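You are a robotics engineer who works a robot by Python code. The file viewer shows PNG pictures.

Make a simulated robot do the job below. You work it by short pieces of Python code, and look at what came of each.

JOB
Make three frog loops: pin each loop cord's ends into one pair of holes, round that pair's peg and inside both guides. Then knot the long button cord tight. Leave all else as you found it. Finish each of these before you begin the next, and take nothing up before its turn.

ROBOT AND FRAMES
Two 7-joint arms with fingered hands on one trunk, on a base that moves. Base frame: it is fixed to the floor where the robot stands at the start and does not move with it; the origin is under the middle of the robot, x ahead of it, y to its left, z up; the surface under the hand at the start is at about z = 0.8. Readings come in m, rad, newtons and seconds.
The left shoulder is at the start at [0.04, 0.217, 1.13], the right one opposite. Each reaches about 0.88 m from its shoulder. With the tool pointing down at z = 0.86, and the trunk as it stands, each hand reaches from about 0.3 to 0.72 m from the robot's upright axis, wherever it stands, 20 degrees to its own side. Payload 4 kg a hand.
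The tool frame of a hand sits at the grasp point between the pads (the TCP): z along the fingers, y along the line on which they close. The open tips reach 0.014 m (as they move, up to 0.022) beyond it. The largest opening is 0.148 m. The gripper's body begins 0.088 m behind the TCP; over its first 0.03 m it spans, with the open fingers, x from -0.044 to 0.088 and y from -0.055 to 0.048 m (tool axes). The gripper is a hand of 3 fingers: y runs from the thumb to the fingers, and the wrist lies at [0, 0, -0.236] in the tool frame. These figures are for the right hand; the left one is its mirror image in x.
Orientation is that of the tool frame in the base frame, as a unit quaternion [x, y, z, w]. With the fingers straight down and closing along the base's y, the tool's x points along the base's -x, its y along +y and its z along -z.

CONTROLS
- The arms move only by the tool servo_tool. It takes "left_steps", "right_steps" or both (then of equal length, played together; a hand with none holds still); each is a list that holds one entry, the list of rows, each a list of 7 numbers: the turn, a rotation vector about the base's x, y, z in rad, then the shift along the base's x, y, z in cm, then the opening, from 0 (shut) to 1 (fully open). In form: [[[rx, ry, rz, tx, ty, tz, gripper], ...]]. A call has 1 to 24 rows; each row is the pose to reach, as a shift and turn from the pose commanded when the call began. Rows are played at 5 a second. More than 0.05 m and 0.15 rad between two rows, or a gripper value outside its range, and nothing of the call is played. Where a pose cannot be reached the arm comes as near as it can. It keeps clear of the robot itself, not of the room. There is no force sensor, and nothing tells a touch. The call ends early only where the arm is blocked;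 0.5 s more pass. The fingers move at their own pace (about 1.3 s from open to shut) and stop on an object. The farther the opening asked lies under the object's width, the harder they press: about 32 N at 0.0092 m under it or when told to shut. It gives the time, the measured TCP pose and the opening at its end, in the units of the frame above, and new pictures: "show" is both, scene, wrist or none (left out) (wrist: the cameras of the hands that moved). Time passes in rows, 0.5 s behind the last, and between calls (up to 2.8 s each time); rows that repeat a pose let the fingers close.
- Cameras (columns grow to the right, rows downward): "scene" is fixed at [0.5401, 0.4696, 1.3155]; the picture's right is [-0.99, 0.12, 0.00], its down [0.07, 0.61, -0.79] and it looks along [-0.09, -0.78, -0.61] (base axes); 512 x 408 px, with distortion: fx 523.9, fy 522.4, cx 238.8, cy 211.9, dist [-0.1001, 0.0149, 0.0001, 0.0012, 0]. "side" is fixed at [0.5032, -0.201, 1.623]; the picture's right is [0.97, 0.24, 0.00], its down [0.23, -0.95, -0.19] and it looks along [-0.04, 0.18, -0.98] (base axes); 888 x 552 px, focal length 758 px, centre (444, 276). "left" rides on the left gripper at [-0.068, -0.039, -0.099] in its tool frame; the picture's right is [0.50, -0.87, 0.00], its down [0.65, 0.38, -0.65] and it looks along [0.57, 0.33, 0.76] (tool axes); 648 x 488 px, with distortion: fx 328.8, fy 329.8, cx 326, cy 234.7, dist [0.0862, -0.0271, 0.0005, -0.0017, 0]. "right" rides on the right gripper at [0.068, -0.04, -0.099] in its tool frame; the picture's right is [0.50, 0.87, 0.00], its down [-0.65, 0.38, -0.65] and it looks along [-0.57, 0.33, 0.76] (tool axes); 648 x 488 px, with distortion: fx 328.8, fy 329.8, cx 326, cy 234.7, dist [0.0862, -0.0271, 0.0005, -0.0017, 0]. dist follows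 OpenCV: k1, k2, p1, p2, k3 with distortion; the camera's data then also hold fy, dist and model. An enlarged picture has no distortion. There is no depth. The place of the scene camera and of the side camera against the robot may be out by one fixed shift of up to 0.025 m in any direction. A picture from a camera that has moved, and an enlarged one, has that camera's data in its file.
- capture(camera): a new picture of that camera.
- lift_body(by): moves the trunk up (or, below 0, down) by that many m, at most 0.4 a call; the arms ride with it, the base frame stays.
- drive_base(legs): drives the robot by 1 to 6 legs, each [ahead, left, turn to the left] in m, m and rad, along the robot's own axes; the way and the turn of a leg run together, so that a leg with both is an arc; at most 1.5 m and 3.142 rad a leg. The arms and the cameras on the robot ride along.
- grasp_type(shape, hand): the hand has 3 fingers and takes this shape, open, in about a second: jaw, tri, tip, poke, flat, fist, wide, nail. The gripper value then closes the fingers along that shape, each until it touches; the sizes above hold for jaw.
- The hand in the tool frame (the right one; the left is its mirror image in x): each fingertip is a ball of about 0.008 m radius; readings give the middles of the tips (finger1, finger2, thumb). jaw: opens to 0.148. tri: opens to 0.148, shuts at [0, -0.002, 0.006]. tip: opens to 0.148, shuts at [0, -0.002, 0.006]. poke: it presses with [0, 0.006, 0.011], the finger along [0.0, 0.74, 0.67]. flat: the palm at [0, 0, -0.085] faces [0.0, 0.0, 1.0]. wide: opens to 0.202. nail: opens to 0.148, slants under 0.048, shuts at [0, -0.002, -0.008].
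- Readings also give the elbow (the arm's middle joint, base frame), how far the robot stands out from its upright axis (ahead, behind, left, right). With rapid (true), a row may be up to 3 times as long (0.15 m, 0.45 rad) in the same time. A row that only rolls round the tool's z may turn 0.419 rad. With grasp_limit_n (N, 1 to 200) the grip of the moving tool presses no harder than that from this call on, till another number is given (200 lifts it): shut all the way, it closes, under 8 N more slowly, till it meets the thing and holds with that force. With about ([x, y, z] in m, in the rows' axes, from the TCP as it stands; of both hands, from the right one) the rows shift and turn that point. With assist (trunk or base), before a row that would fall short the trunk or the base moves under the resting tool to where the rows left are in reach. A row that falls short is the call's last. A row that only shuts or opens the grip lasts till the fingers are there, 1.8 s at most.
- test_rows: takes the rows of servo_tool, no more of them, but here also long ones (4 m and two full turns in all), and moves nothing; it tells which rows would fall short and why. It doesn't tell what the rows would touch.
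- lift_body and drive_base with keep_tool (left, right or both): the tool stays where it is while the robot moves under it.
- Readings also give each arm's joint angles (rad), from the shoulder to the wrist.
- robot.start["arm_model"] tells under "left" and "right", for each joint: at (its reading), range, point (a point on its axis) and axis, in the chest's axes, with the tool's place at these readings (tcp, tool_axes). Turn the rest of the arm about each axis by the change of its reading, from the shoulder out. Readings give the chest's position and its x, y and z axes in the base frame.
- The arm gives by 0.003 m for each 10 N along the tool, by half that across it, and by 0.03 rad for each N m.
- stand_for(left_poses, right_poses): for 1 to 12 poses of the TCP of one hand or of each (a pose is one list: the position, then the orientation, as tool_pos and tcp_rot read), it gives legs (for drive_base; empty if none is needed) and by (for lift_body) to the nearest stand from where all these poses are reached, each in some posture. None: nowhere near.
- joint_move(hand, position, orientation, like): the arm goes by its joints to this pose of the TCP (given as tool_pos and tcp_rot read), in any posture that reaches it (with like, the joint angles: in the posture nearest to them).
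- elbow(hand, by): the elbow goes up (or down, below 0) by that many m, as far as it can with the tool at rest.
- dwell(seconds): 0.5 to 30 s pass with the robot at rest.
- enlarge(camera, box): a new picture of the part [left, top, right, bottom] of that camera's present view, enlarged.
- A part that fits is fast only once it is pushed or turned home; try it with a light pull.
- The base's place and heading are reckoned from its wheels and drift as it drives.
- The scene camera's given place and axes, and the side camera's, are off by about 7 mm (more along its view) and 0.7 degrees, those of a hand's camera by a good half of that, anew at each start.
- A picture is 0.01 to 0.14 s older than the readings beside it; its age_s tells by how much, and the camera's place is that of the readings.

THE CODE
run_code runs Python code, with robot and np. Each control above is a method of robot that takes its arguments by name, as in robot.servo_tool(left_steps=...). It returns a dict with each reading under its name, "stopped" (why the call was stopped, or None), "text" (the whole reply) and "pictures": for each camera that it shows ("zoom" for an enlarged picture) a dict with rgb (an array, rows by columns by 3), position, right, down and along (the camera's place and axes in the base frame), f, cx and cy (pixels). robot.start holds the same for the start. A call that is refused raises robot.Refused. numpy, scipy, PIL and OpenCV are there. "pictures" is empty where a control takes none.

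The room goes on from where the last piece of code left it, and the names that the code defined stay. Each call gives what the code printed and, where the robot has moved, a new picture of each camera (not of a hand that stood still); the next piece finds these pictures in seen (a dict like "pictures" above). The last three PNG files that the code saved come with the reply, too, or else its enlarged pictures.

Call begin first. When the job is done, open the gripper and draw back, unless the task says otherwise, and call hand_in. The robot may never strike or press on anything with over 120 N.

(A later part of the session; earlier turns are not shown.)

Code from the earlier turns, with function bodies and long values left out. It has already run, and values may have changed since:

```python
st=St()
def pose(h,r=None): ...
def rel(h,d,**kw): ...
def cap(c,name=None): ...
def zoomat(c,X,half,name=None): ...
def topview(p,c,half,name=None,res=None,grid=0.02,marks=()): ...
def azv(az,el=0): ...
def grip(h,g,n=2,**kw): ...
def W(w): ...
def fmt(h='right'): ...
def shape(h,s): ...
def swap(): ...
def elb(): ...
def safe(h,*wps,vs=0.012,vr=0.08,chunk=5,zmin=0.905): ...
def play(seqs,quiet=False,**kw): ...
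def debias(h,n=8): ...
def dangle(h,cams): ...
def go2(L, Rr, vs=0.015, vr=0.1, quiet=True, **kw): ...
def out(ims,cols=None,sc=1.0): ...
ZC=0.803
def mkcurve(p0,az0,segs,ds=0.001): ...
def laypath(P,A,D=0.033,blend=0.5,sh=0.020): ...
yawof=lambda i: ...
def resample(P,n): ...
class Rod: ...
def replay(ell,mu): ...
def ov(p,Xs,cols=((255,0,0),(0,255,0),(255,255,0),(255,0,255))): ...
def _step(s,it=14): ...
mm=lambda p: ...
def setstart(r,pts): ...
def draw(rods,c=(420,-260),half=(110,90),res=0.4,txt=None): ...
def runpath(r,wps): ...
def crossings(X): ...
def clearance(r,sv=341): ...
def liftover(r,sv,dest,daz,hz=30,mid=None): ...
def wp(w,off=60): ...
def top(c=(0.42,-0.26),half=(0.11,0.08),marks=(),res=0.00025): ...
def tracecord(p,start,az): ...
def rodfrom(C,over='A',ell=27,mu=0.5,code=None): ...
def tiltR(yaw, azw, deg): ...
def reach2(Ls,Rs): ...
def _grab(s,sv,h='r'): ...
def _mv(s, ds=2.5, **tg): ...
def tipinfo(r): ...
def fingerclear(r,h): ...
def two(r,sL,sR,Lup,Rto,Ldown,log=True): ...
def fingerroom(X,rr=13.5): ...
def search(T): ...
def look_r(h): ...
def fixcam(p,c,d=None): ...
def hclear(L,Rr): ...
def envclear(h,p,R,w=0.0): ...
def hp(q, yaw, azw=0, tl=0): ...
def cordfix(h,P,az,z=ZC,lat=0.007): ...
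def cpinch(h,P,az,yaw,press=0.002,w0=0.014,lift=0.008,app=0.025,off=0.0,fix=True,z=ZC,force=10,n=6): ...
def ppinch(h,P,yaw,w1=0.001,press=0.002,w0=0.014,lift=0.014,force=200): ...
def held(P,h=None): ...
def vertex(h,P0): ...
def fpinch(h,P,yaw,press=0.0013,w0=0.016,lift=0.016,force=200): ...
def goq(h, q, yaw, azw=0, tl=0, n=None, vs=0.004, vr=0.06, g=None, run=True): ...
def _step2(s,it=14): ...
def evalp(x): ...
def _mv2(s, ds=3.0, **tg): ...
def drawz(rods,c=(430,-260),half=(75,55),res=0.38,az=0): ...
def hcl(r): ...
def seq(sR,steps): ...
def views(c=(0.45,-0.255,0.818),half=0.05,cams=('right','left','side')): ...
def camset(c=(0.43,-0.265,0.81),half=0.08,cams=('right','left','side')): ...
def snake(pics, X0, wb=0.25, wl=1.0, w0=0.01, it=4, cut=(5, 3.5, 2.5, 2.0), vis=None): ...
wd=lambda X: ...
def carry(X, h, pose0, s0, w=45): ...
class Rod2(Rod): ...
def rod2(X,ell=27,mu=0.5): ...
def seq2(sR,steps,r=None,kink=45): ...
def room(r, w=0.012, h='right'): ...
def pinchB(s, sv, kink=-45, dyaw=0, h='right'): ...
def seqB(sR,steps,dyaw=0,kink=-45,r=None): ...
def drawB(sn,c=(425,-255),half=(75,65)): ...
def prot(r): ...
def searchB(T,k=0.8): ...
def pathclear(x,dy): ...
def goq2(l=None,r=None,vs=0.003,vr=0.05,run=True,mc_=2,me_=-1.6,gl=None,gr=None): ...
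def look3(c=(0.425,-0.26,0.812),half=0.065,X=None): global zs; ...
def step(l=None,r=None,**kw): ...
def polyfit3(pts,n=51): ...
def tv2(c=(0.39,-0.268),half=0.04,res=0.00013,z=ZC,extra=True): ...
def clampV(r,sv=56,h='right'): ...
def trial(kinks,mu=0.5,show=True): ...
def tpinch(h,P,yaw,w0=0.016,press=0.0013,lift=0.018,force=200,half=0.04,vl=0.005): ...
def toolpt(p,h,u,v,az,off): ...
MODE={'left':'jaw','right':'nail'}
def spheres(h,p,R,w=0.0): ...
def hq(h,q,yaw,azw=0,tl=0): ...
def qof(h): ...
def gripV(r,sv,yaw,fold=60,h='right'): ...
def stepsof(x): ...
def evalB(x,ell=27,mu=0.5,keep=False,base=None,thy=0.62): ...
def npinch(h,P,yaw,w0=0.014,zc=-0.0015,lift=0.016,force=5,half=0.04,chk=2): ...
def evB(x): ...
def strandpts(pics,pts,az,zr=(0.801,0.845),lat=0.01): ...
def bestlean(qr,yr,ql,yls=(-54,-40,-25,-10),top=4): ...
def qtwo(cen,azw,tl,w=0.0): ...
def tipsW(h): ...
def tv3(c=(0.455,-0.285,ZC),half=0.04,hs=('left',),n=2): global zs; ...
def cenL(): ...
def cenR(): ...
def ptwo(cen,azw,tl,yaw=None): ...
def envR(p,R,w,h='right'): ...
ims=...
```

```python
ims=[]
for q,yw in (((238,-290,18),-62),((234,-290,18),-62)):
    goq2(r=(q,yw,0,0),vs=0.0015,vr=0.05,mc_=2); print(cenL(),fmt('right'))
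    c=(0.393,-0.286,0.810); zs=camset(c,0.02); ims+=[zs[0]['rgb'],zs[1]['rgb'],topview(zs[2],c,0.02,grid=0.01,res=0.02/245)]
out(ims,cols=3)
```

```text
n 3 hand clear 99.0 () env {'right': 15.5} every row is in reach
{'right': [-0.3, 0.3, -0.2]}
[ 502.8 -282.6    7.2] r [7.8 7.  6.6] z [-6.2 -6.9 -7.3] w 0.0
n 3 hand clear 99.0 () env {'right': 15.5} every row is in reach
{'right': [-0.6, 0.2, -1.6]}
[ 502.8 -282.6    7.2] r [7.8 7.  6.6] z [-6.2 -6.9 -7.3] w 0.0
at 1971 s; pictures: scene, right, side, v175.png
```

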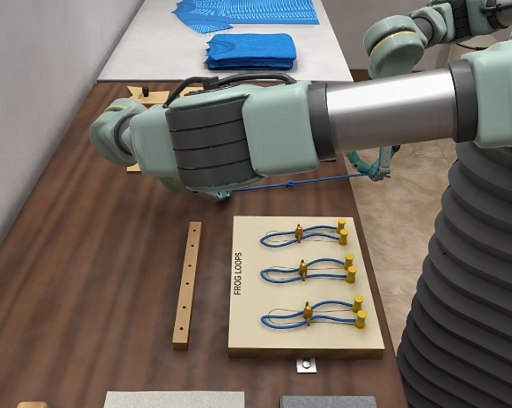

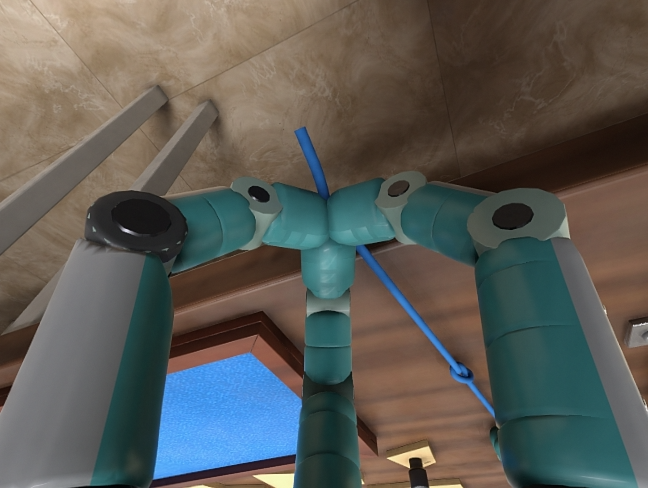

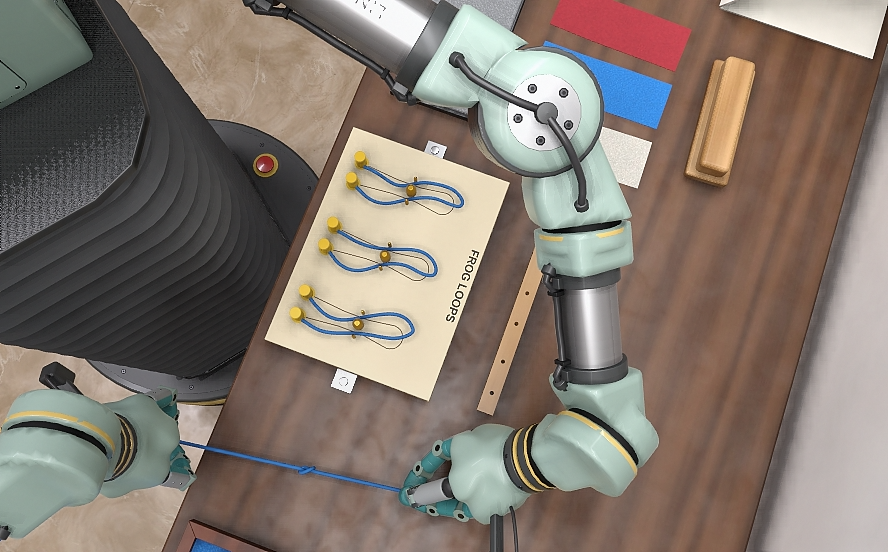

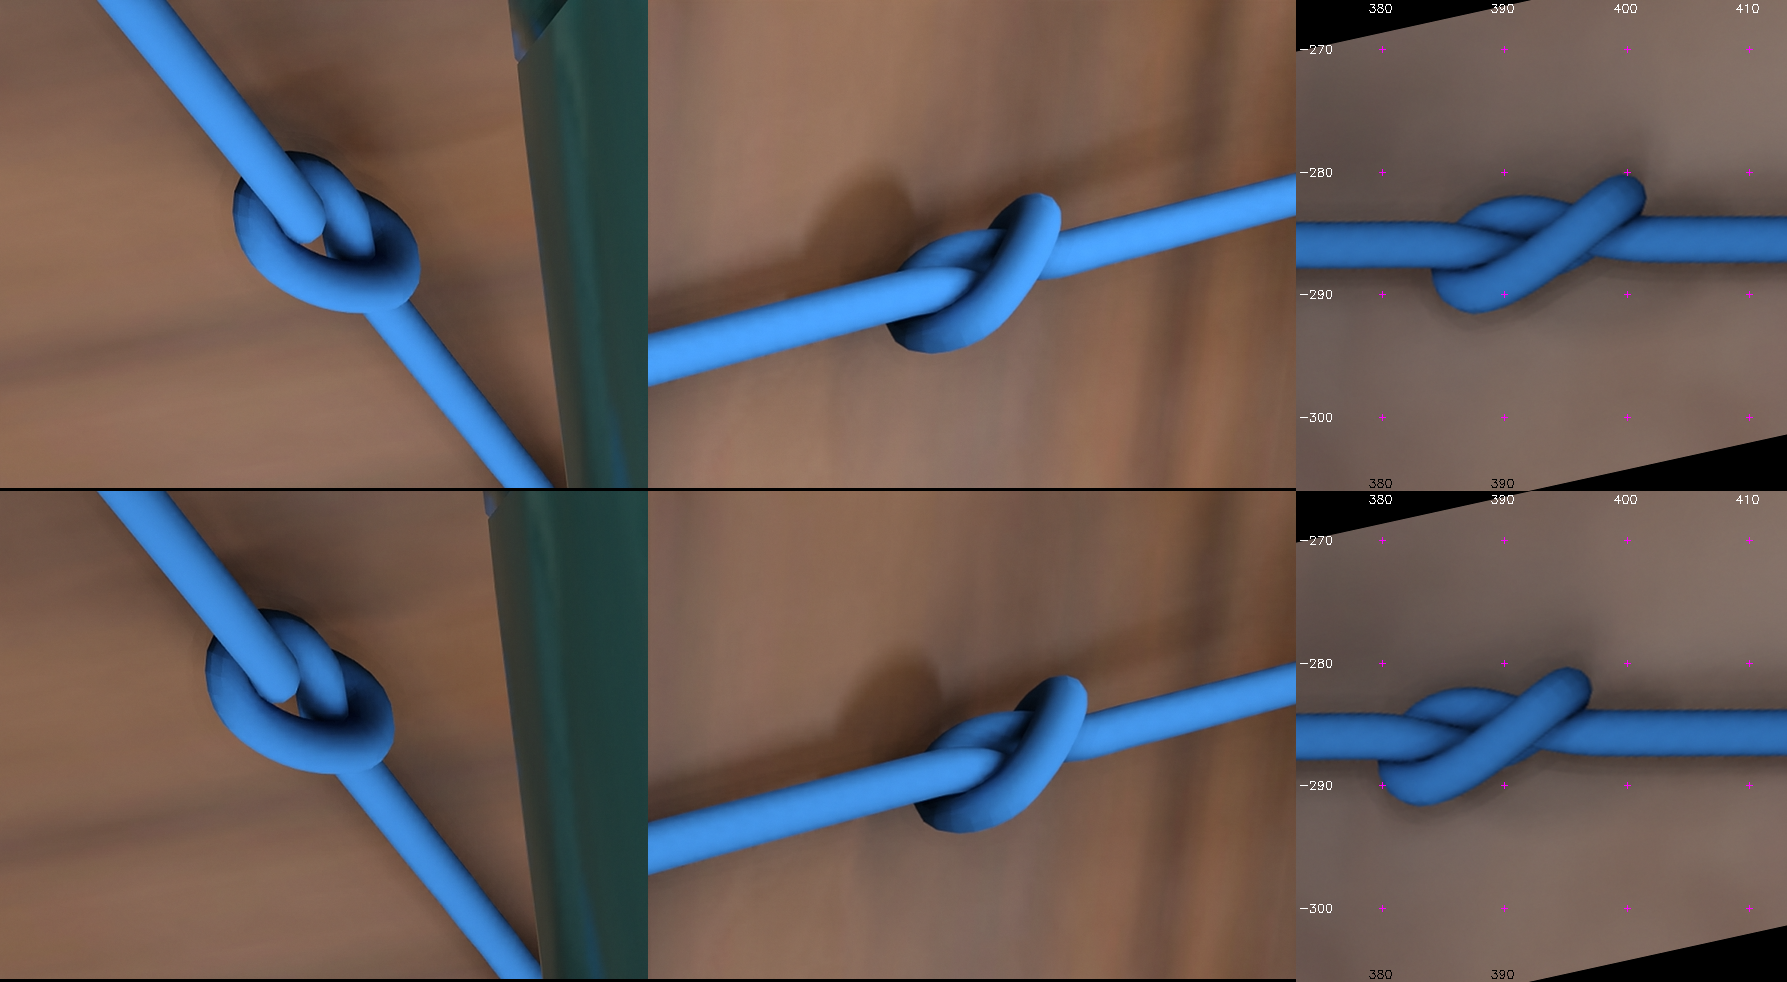

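```python
goq2(r=((237,-290,16),-62,0,0),vs=0.0015,mc_=2)
rel('left',[0.002,0.002,0.015],vs=0.003,quiet=True)
goq2(l=((520,-262,70),-45,32,25),vs=0.008,vr=0.08)
goq2(l=((510,-255,110),-20,32,0),vs=0.01,vr=0.08)
c=(0.44,-0.285,ZC); zs=camset(c,0.08); out([zs[0]['rgb'],zs[1]['rgb'],topview(zs[2],c,0.08,grid=0.01,res=0.08/320)],cols=3)
```

```text
n 3 hand clear 99.0 () env {'right': 13.5} every row is in reach
{'right': [-0.5, -0.1, 0.1]}
n 8 hand clear 99.0 () env {'left': 21.1} every row is in reach
{'left': [1.7, 1.0, 0.2]}
n 8 hand clear 99.0 () env {'left': 70.7} every row is in reach
{'left': [-0.9, 0.3, 1.0]}
at 1983 s; pictures: scene, left, side, v176.png
```

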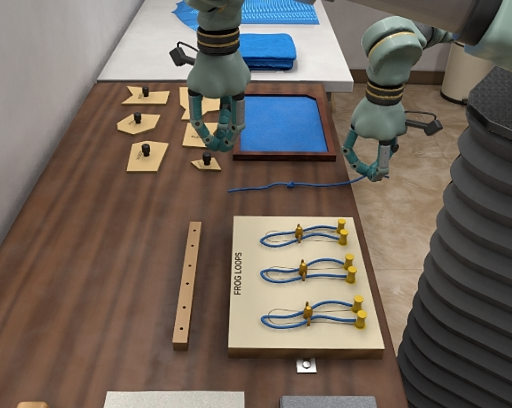

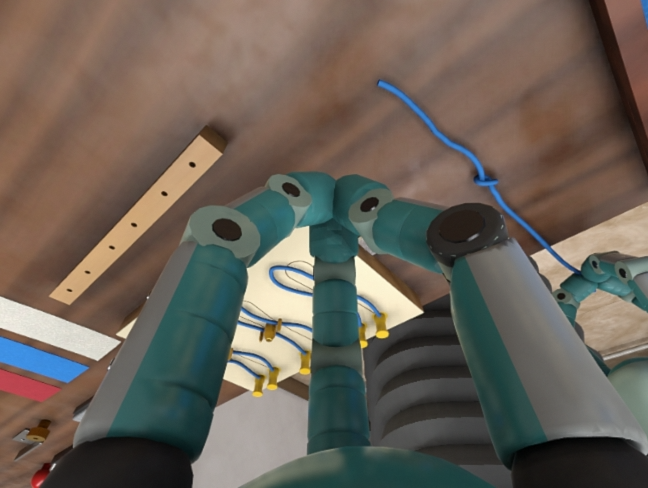

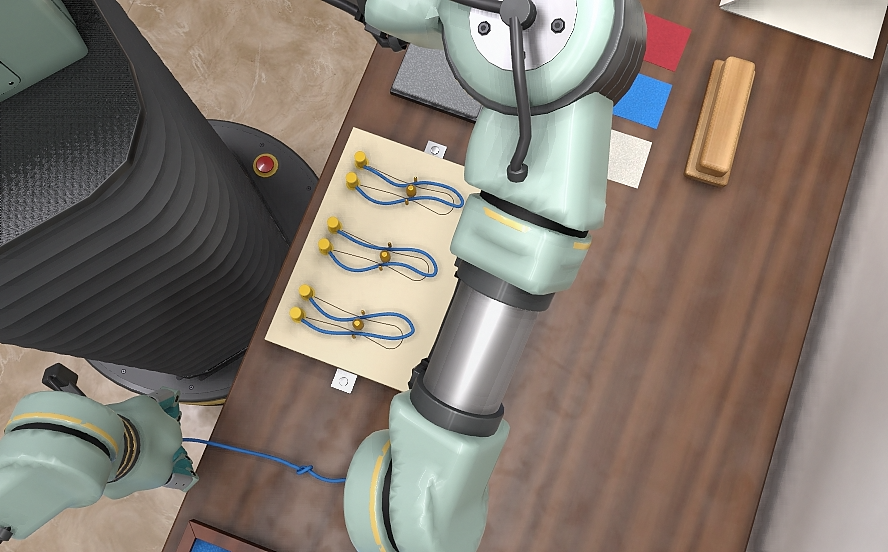

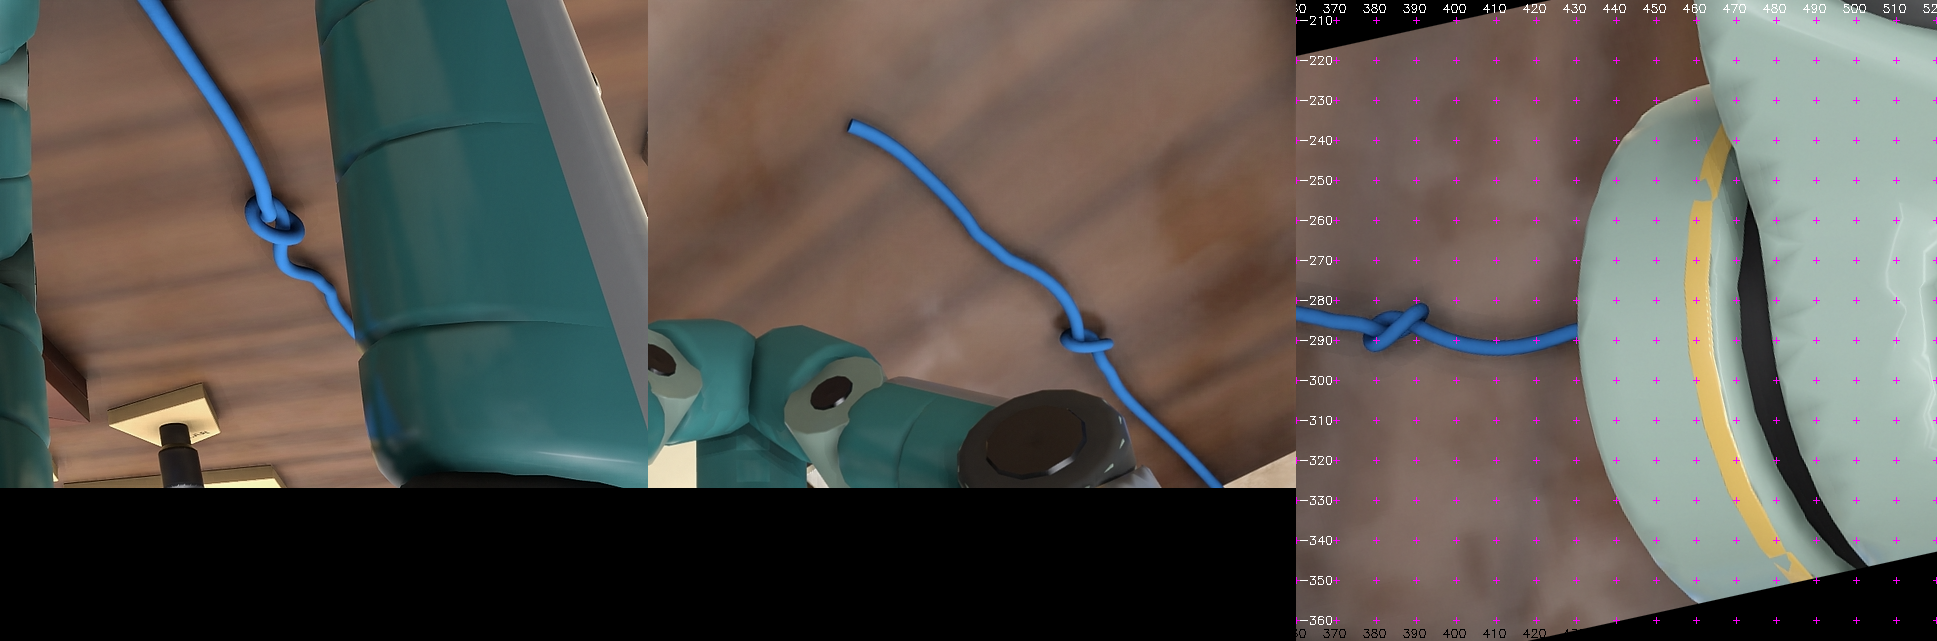

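```python
st.r=robot.grasp_type(shape='nail',hand='left'); st.g['left']=1.0; MODE['left']='nail'
grip('left',W(0.014),n=3); print(fmt('left'))
goq2(l=((470,-262,45),0,0,0),vs=0.01,vr=0.08)
c=(0.455,-0.28,ZC); p=zoomat('left',np.array(c),0.055); s_=zoomat('scene',np.array(c),0.06)
out([topview(p,c,0.055,grid=0.01,res=0.055/400),topview(s_,c,0.055,grid=0.01,res=0.055/400)],cols=2)
```

```text
r [14.8 15.  15.7] z [-7.9 -8.6 -8.4] w 14.0
n 9 hand clear 99.0 () env {'left': 42.5} every row is in reach
{'left': [-0.1, -0.1, -0.0]}
at 1993 s; pictures: scene, left, side, v177.png
```

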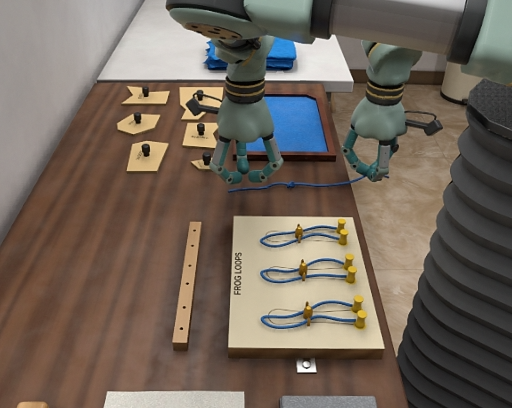

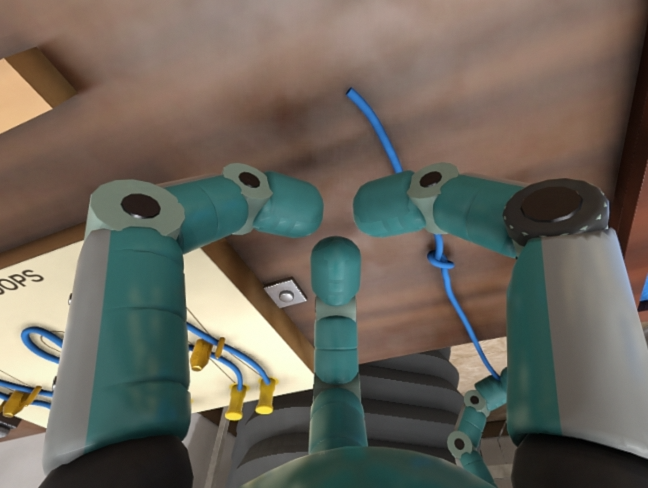

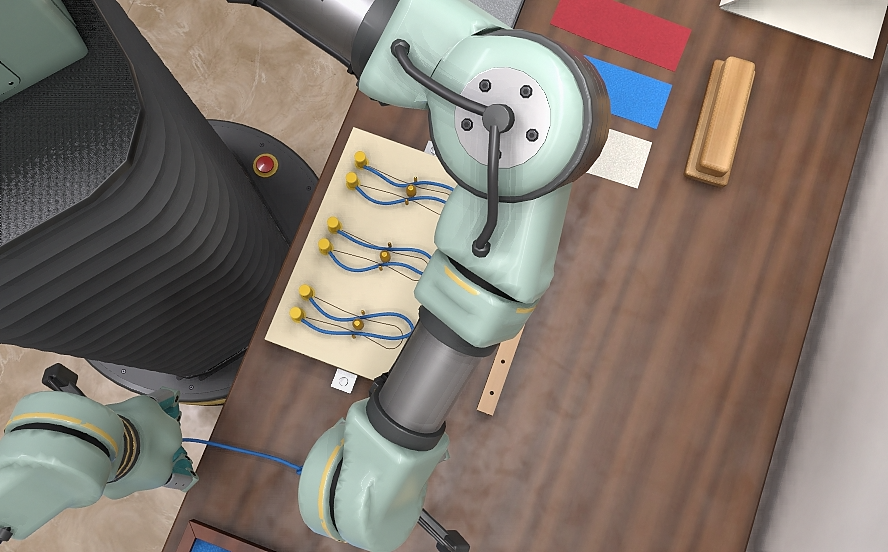

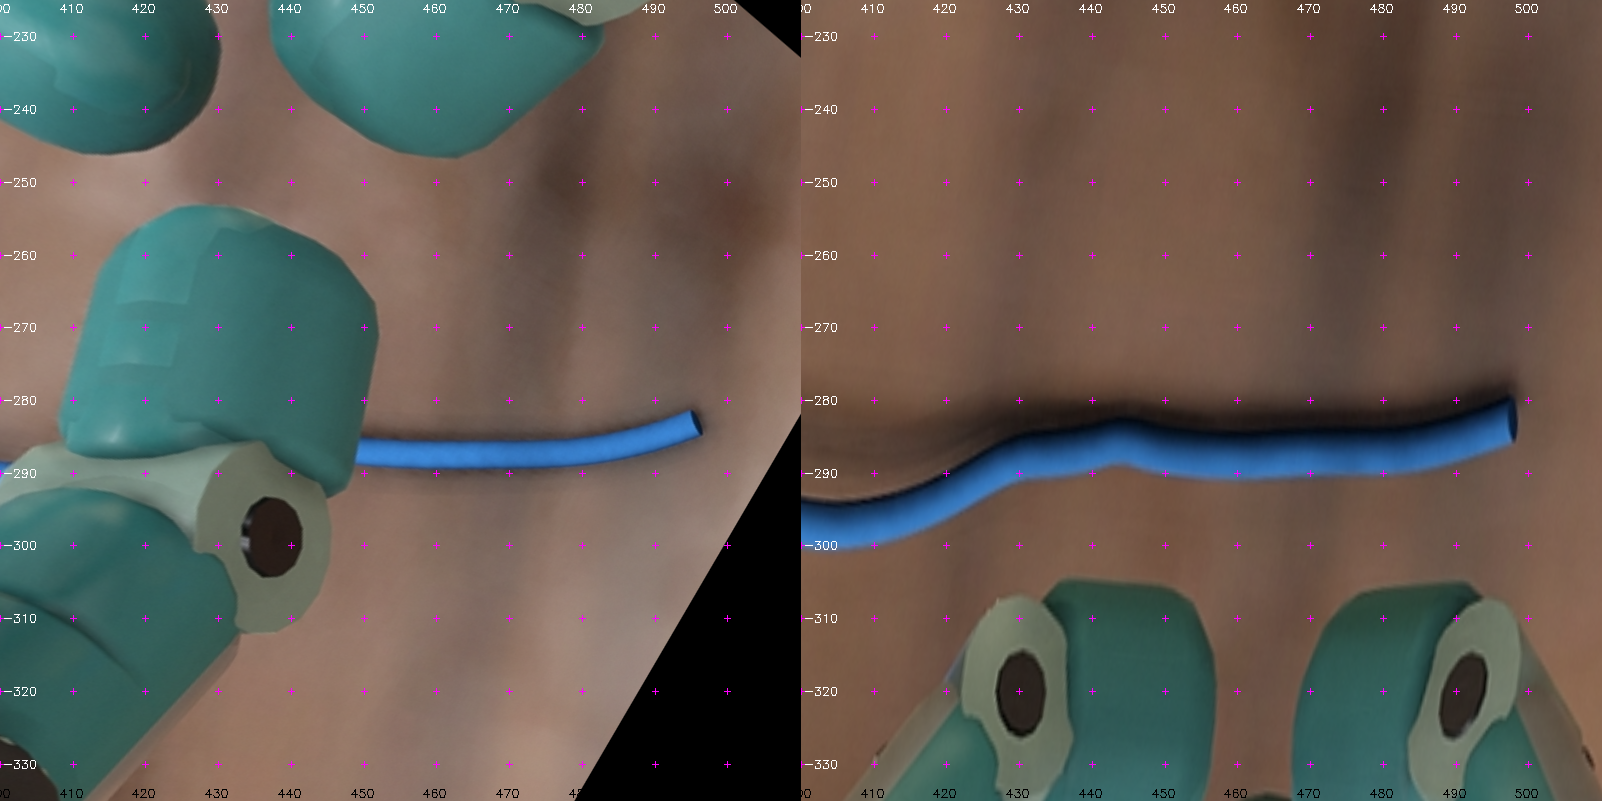

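```python
goq2(l=((466,-285.5,14),0,0,0),vs=0.006)
ims=npinch('left',(0.466,-0.2855),0,lift=0.014)
out(ims[:2]+[zoomat('scene',wd((450,-287,8)),0.06)['rgb']],cols=3)
```

```text
n 7 hand clear 99.0 () env {'left': 11.5} every row is in reach
{'left': [0.5, -0.2, 0.9]}
(np.float64(99.6), 27, 27)
[ 0.4669 -0.2848  0.7997] r [14.8 15.5 15.7] z [-7.9 -8.5 -8.4] w 14.0
[ 0.4674 -0.2865  0.8013] r [7.7 7.9 8.2] z [-6.5 -6.1 -5.7] w 0.1
[ 0.4675 -0.2854  0.8153] r [7.7 7.9 8.2] z [-6.5 -6.1 -5.7] w 0.1
at 1999 s; pictures: scene, left, side, v178.png
```

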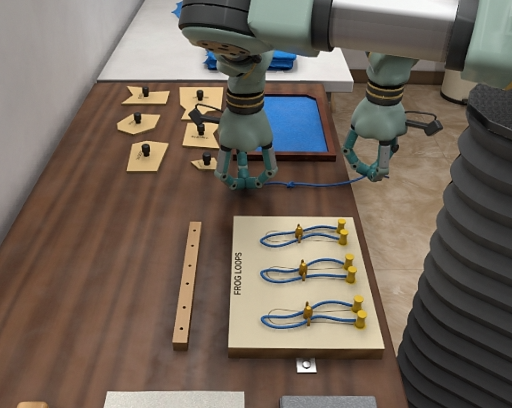

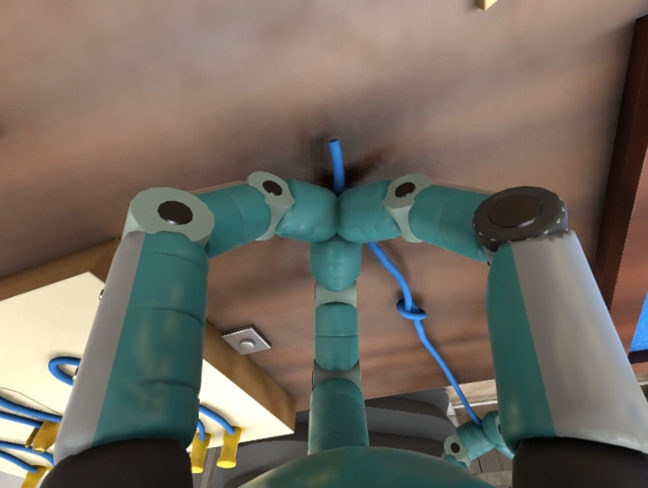

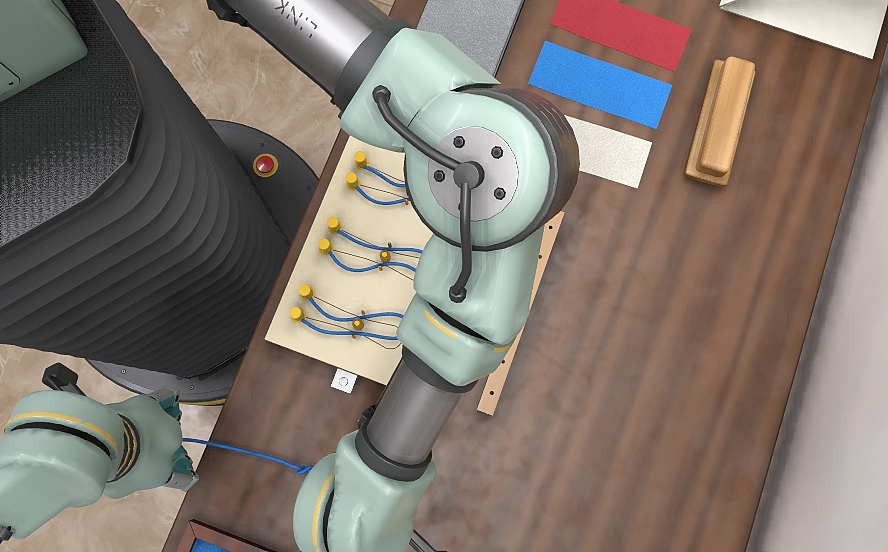

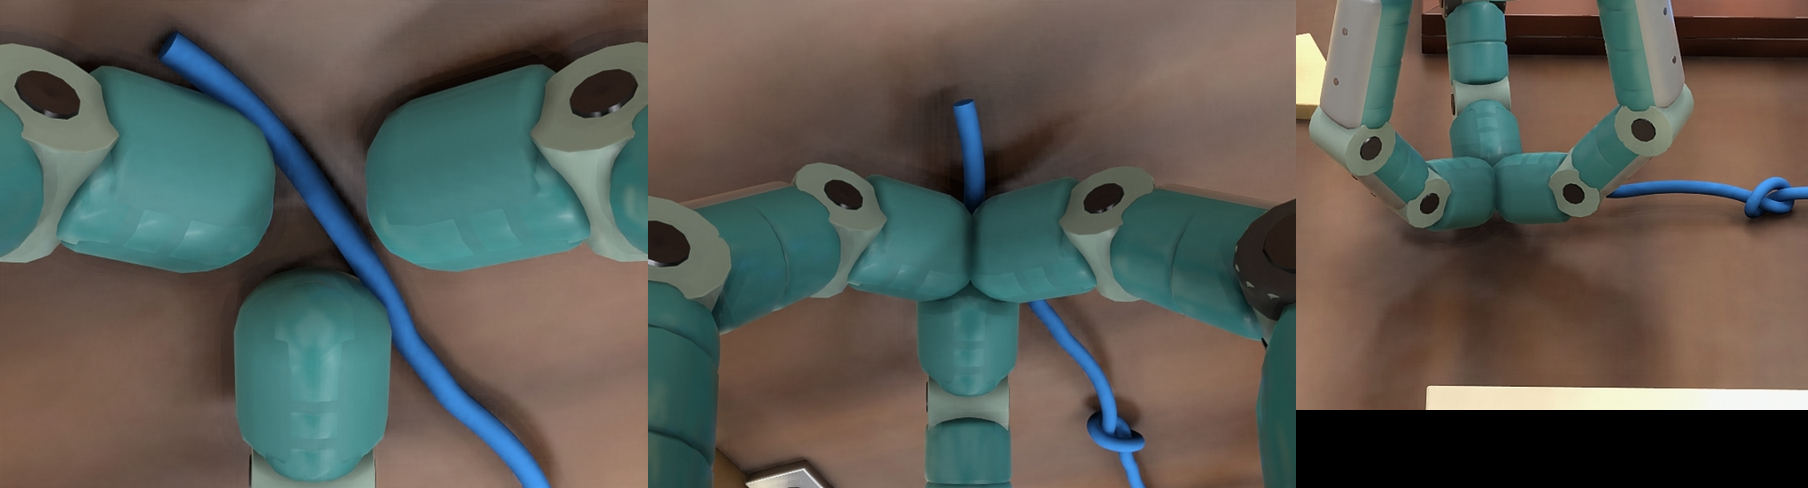

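```python
goq2(l=((563,-272,25),-10,0,0),r=((335,-277,25),-62,0,0),vs=0.006,vr=0.05)
def kn():
    a=qof('right'); b=qof('left'); X=wd(b+(a-b)*0.345+[0,0,2]); 
    return [zoomat('right',X,0.022)['rgb'],zoomat('left',X,0.022)['rgb'],zoomat('scene',X,0.03)['rgb']]
def tails(): return [zoomat(h,st.cmd[h][0]+azv({'left':-25,'right':180}[h])*0.015,0.03)['rgb'] for h in ('right','left')]
out(kn()+tails(),cols=3)
```

```text
n 17 hand clear 98.1 (27, 27) env {'left': 13.6, 'right': 14.0} every row is in reach
{'left': [0.4, -0.5, -0.3], 'right': [-1.9, 0.4, -0.5]}
at 2003 s; pictures: scene, right, left, side, v179.png
```

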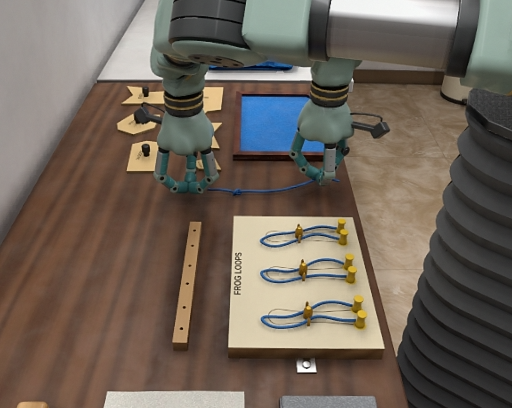

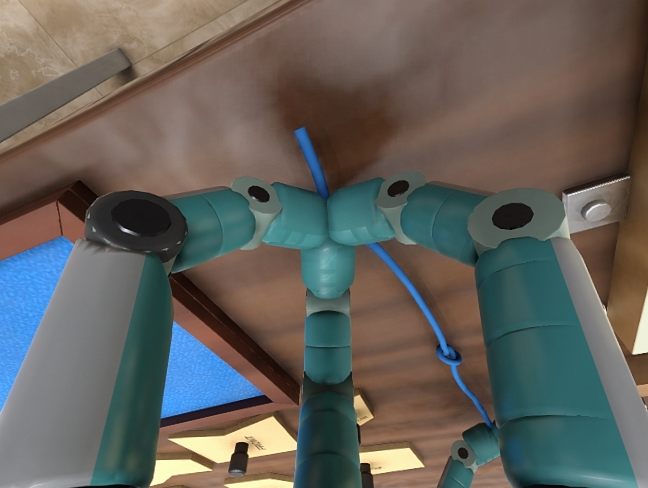

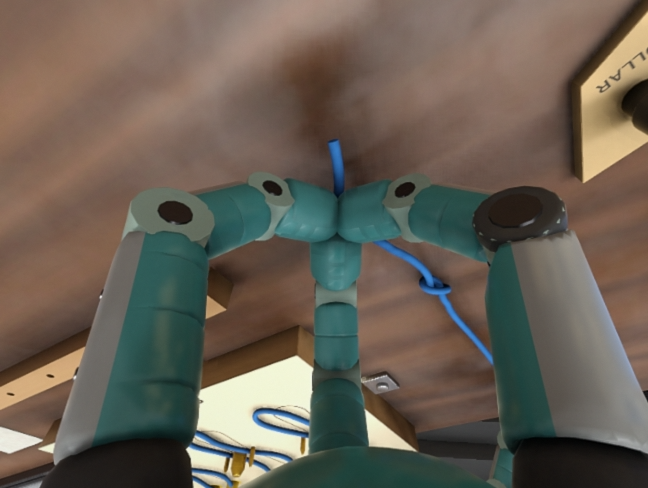

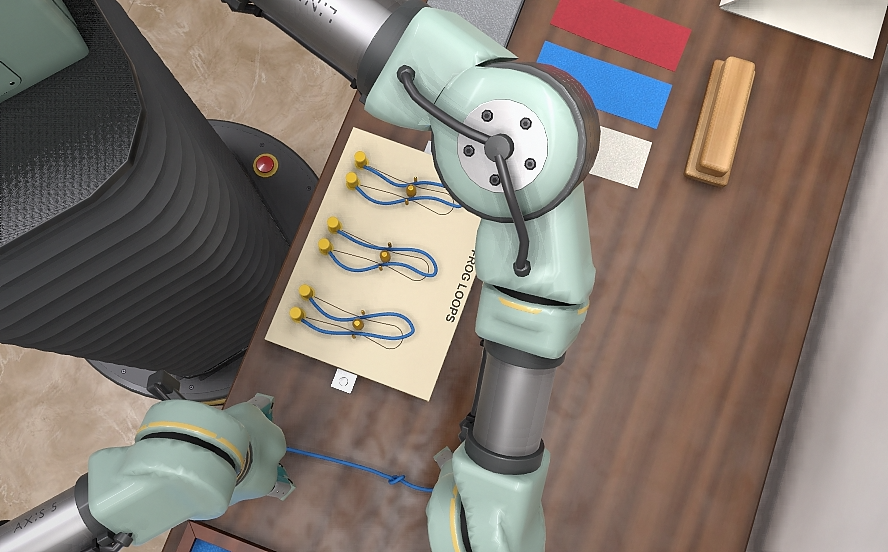

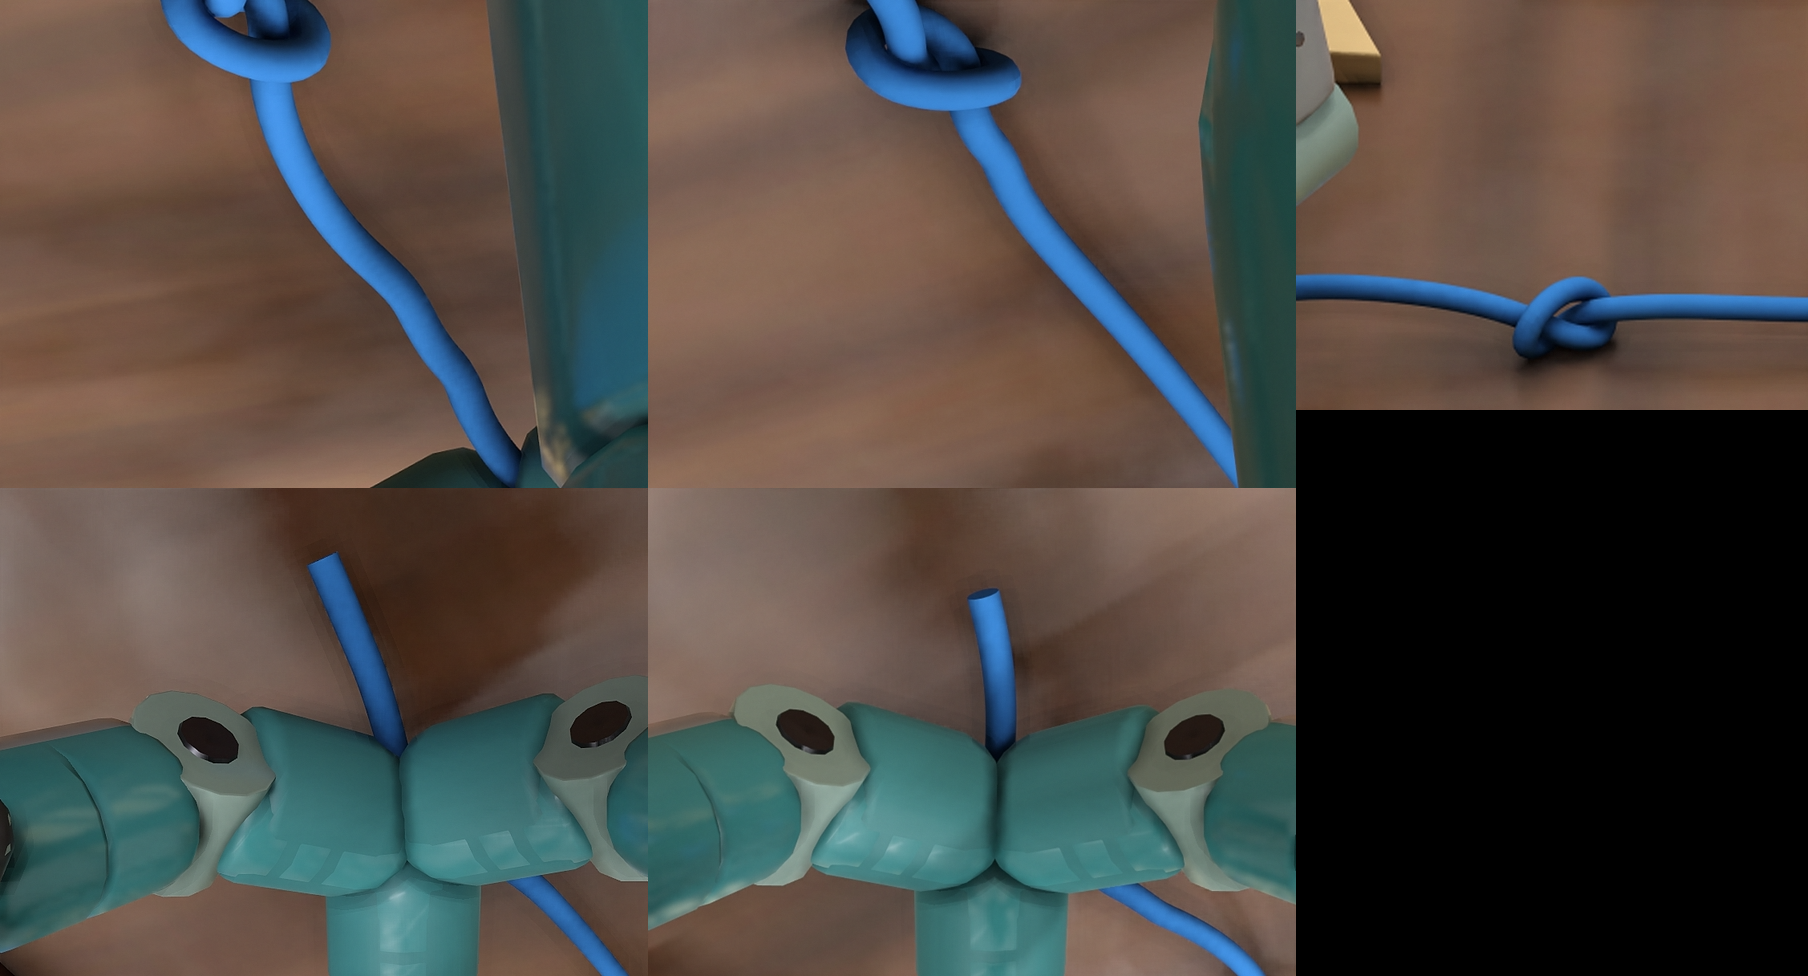

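```python
def tiptop(h):
    im=cap(h)['rgb'].astype(int)[100:200,270:370]; m=(im[...,2]-im[...,0]>50)&(im[...,2]-im[...,1]>25); ys,xs=np.nonzero(m)
    return (int(ys.min())+100,int(m.sum())) if len(ys) else None
def sep(): return round(float(np.linalg.norm(pose('left')[0]-pose('right')[0]))*1000,1), round(float(np.linalg.norm(st.cmd['left'][0]-st.cmd['right'][0]))*1000,1)
ims=[]; print(sep(),tiptop('left'),tiptop('right'))
for d in (6,9,12):
    goq2(l=((563+d,-272,25),-10,0,0),r=((335,-277,25),-62,0,0),vs=0.001,vr=0.05); print(sep(),tiptop('left'),tiptop('right'),fmt('left')); ims+=kn()
out(ims,cols=3)
```

```text
(230.3, 228.1) (140, 498) (127, 750)
n 6 hand clear 99.0 () env {'left': 22.5, 'right': 22.5} every row is in reach
{'left': [0.5, -0.7, 0.6], 'right': [-2.0, 0.3, -0.5]}
(236.5, 234.1) (140, 478) (128, 759) r [7.7 7.9 8.2] z [-6.5 -6.1 -5.7] w 0.1
n 3 hand clear 99.0 () env {'left': 22.5, 'right': 22.5} every row is in reach
{'left': [0.6, -1.3, 0.2], 'right': [-1.9, 0.4, -0.5]}
(239.5, 237.1) (140, 477) (128, 733) r [7.7 7.9 8.2] z [-6.5 -6.1 -5.7] w 0.1
n 3 hand clear 99.0 () env {'left': 22.5, 'right': 22.5} every row is in reach
{'left': [0.1, -0.2, -0.6], 'right': [-1.4, 0.3, -0.5]}
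(241.5, 240.1) (140, 496) (128, 733) r [7.7 7.9 8.2] z [-6.5 -6.1 -5.7] w 0.1
at 2007 s; pictures: scene, left, side, v180.png
```

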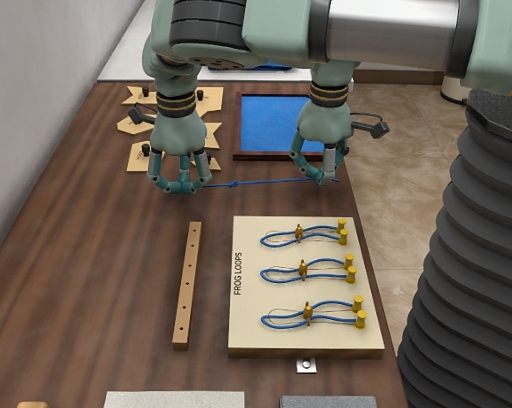

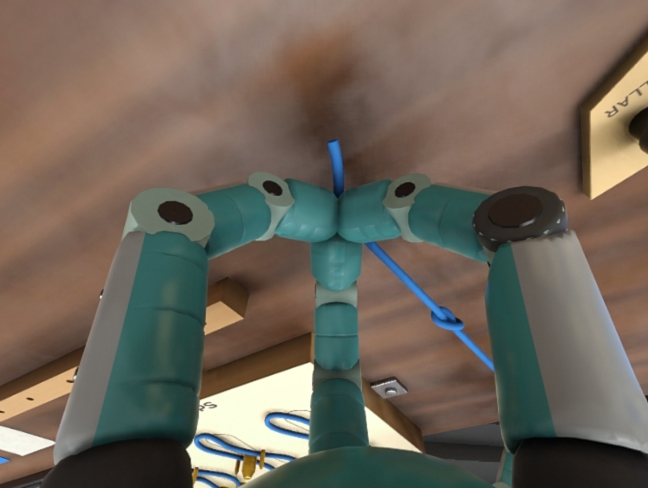

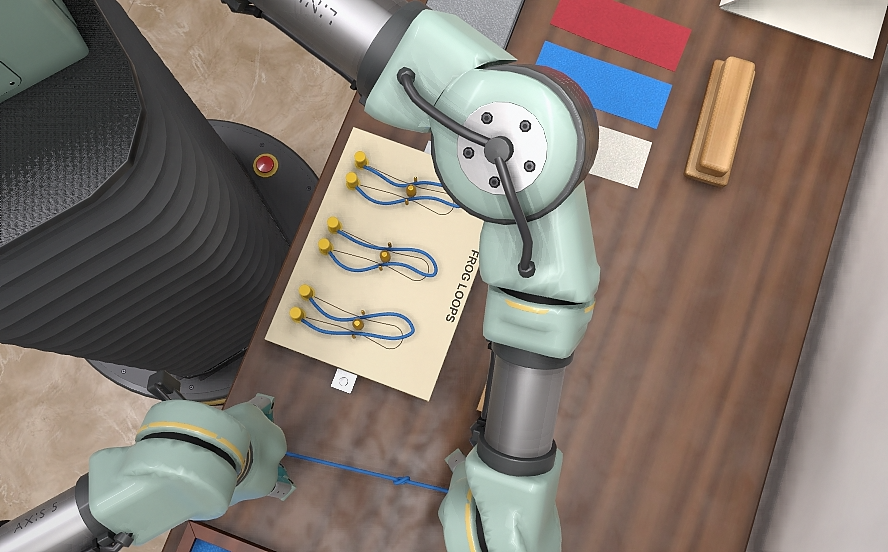

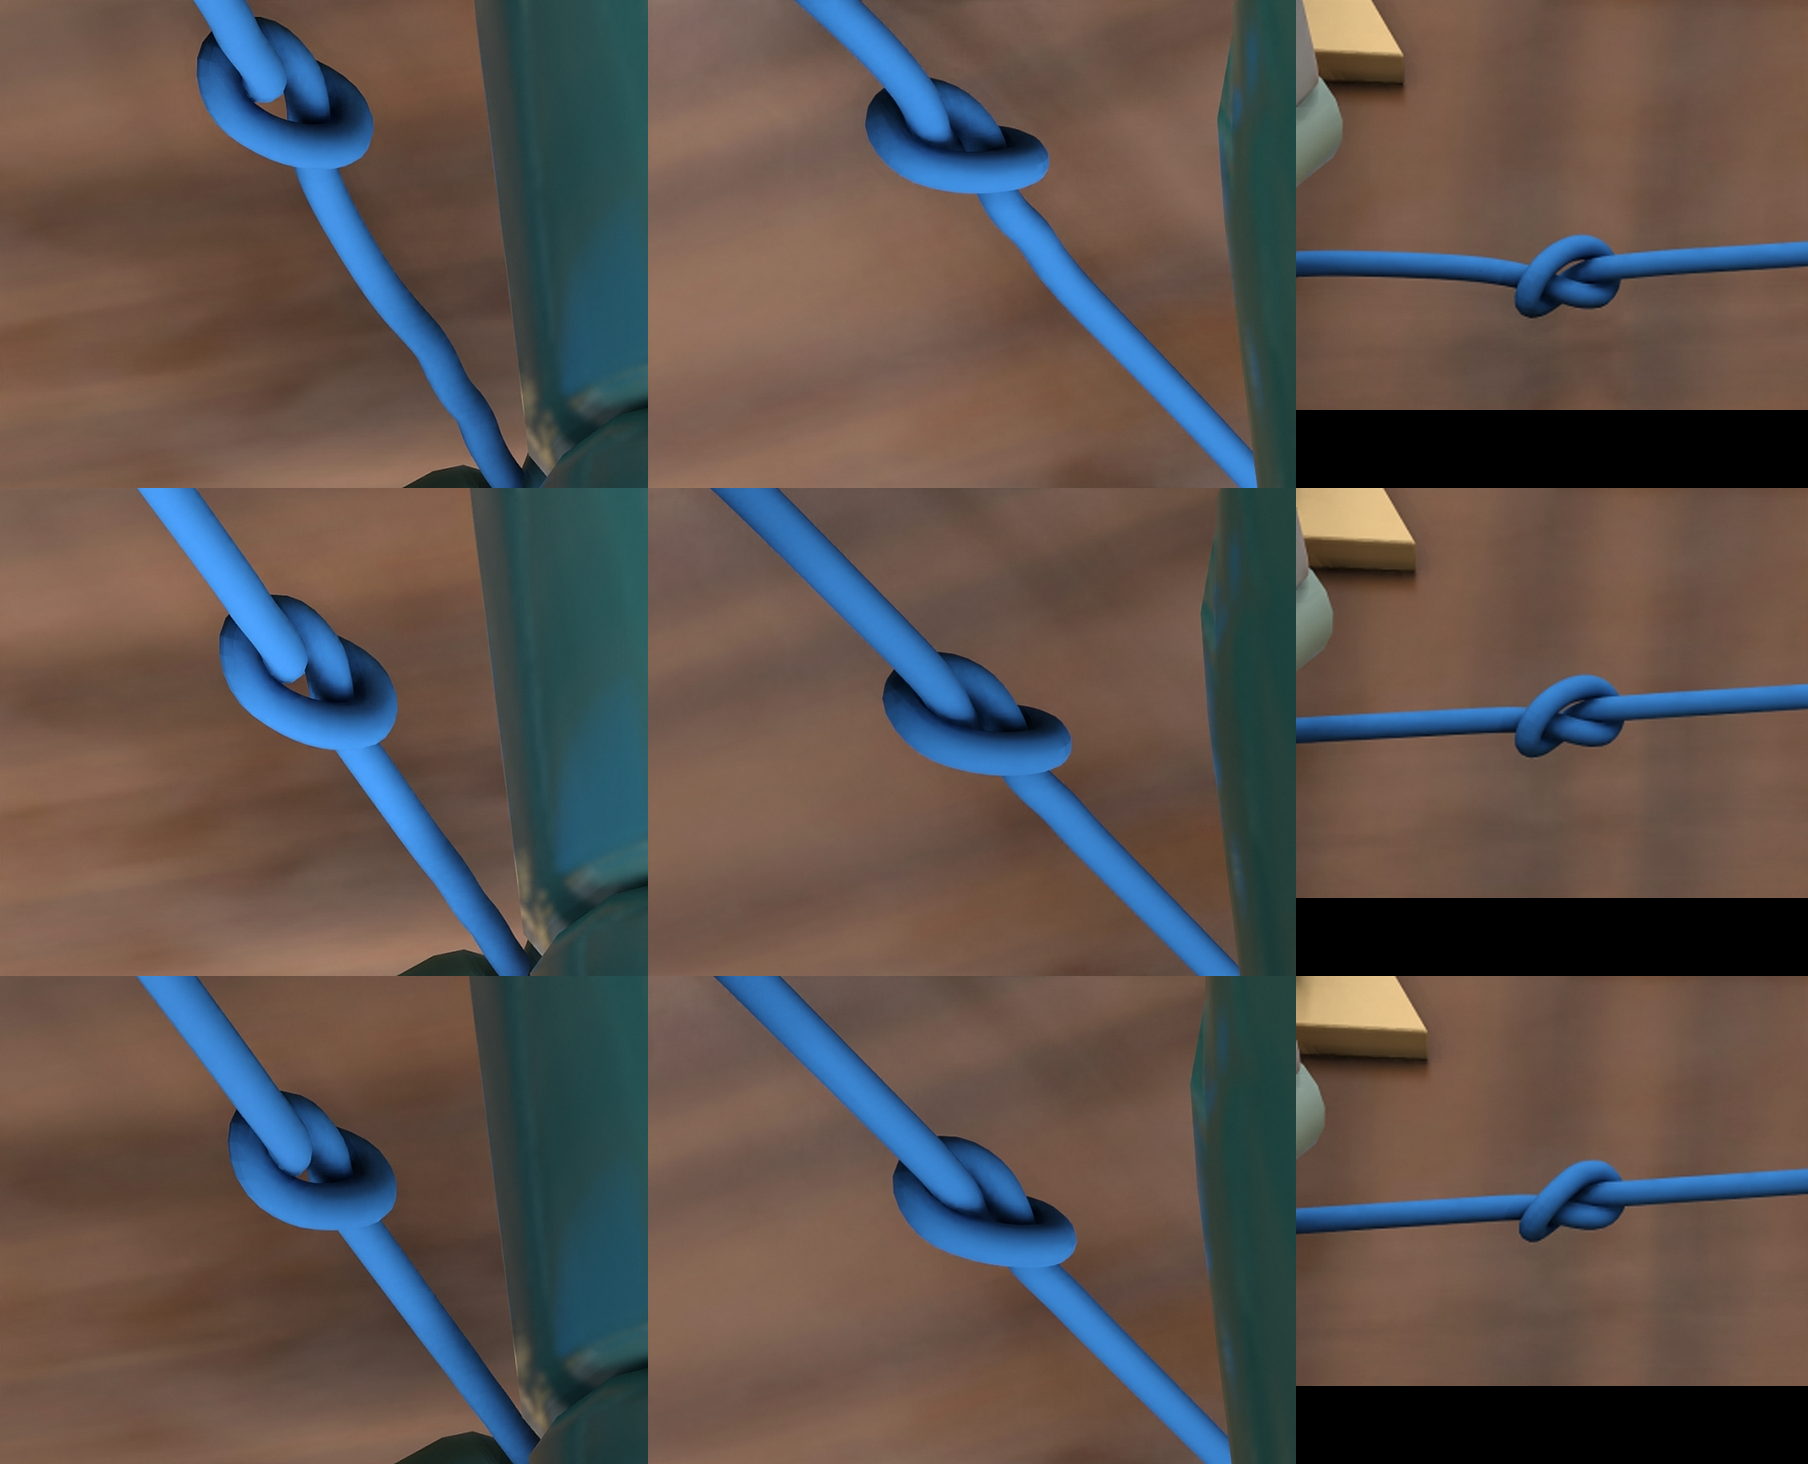

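```python
ims=[]
for d in (14,16,18):
    goq2(l=((563+d,-272,25),-10,0,0),r=((335,-277,25),-62,0,0),vs=0.001,vr=0.05); s_=sep(); tl_,tr_=tiptop('left'),tiptop('right'); print(d,s_,tl_,tr_,fmt('left'),fmt('right')); ims+=kn()
    if tl_ is None or tr_ is None or tl_[0]>145 or tr_[0]>133 or s_[0]-s_[1]<2.3-4.5: break
out(ims,cols=3)
```

```text
n 2 hand clear 99.0 () env {'left': 22.5, 'right': 22.5} every row is in reach
{'left': [-0.7, 0.2, 1.1], 'right': [-1.5, 0.4, -0.5]}
14 (242.9, 242.1) (140, 474) (128, 761) r [7.7 7.9 8.2] z [-6.5 -6.1 -5.7] w 0.1 r [7.8 7.5 6.6] z [-6.2 -6.  -7.3] w 0.0
n 2 hand clear 99.0 () env {'left': 22.5, 'right': 22.5} every row is in reach
{'left': [0.1, -1.0, 0.1], 'right': [0.3, 0.5, -0.2]}
16 (243.8, 244.1) (140, 490) (128, 733) r [7.7 7.9 8.2] z [-6.5 -6.1 -5.7] w 0.1 r [7.8 7.5 6.6] z [-6.2 -6.  -7.3] w 0.0
n 2 hand clear 99.0 () env {'left': 22.5, 'right': 22.5} every row is in reach
{'left': [-0.9, 0.2, 0.6], 'right': [0.7, 0.4, -0.0]}
18 (244.4, 246.1) (140, 475) (129, 724) r [7.7 7.7 8.2] z [-6.5 -6.5 -5.7] w 0.1 r [7.8 7.5 5.9] z [-6.2 -6.  -6.9] w 0.0
at 2009 s; pictures: scene, left, side, v181.png
```

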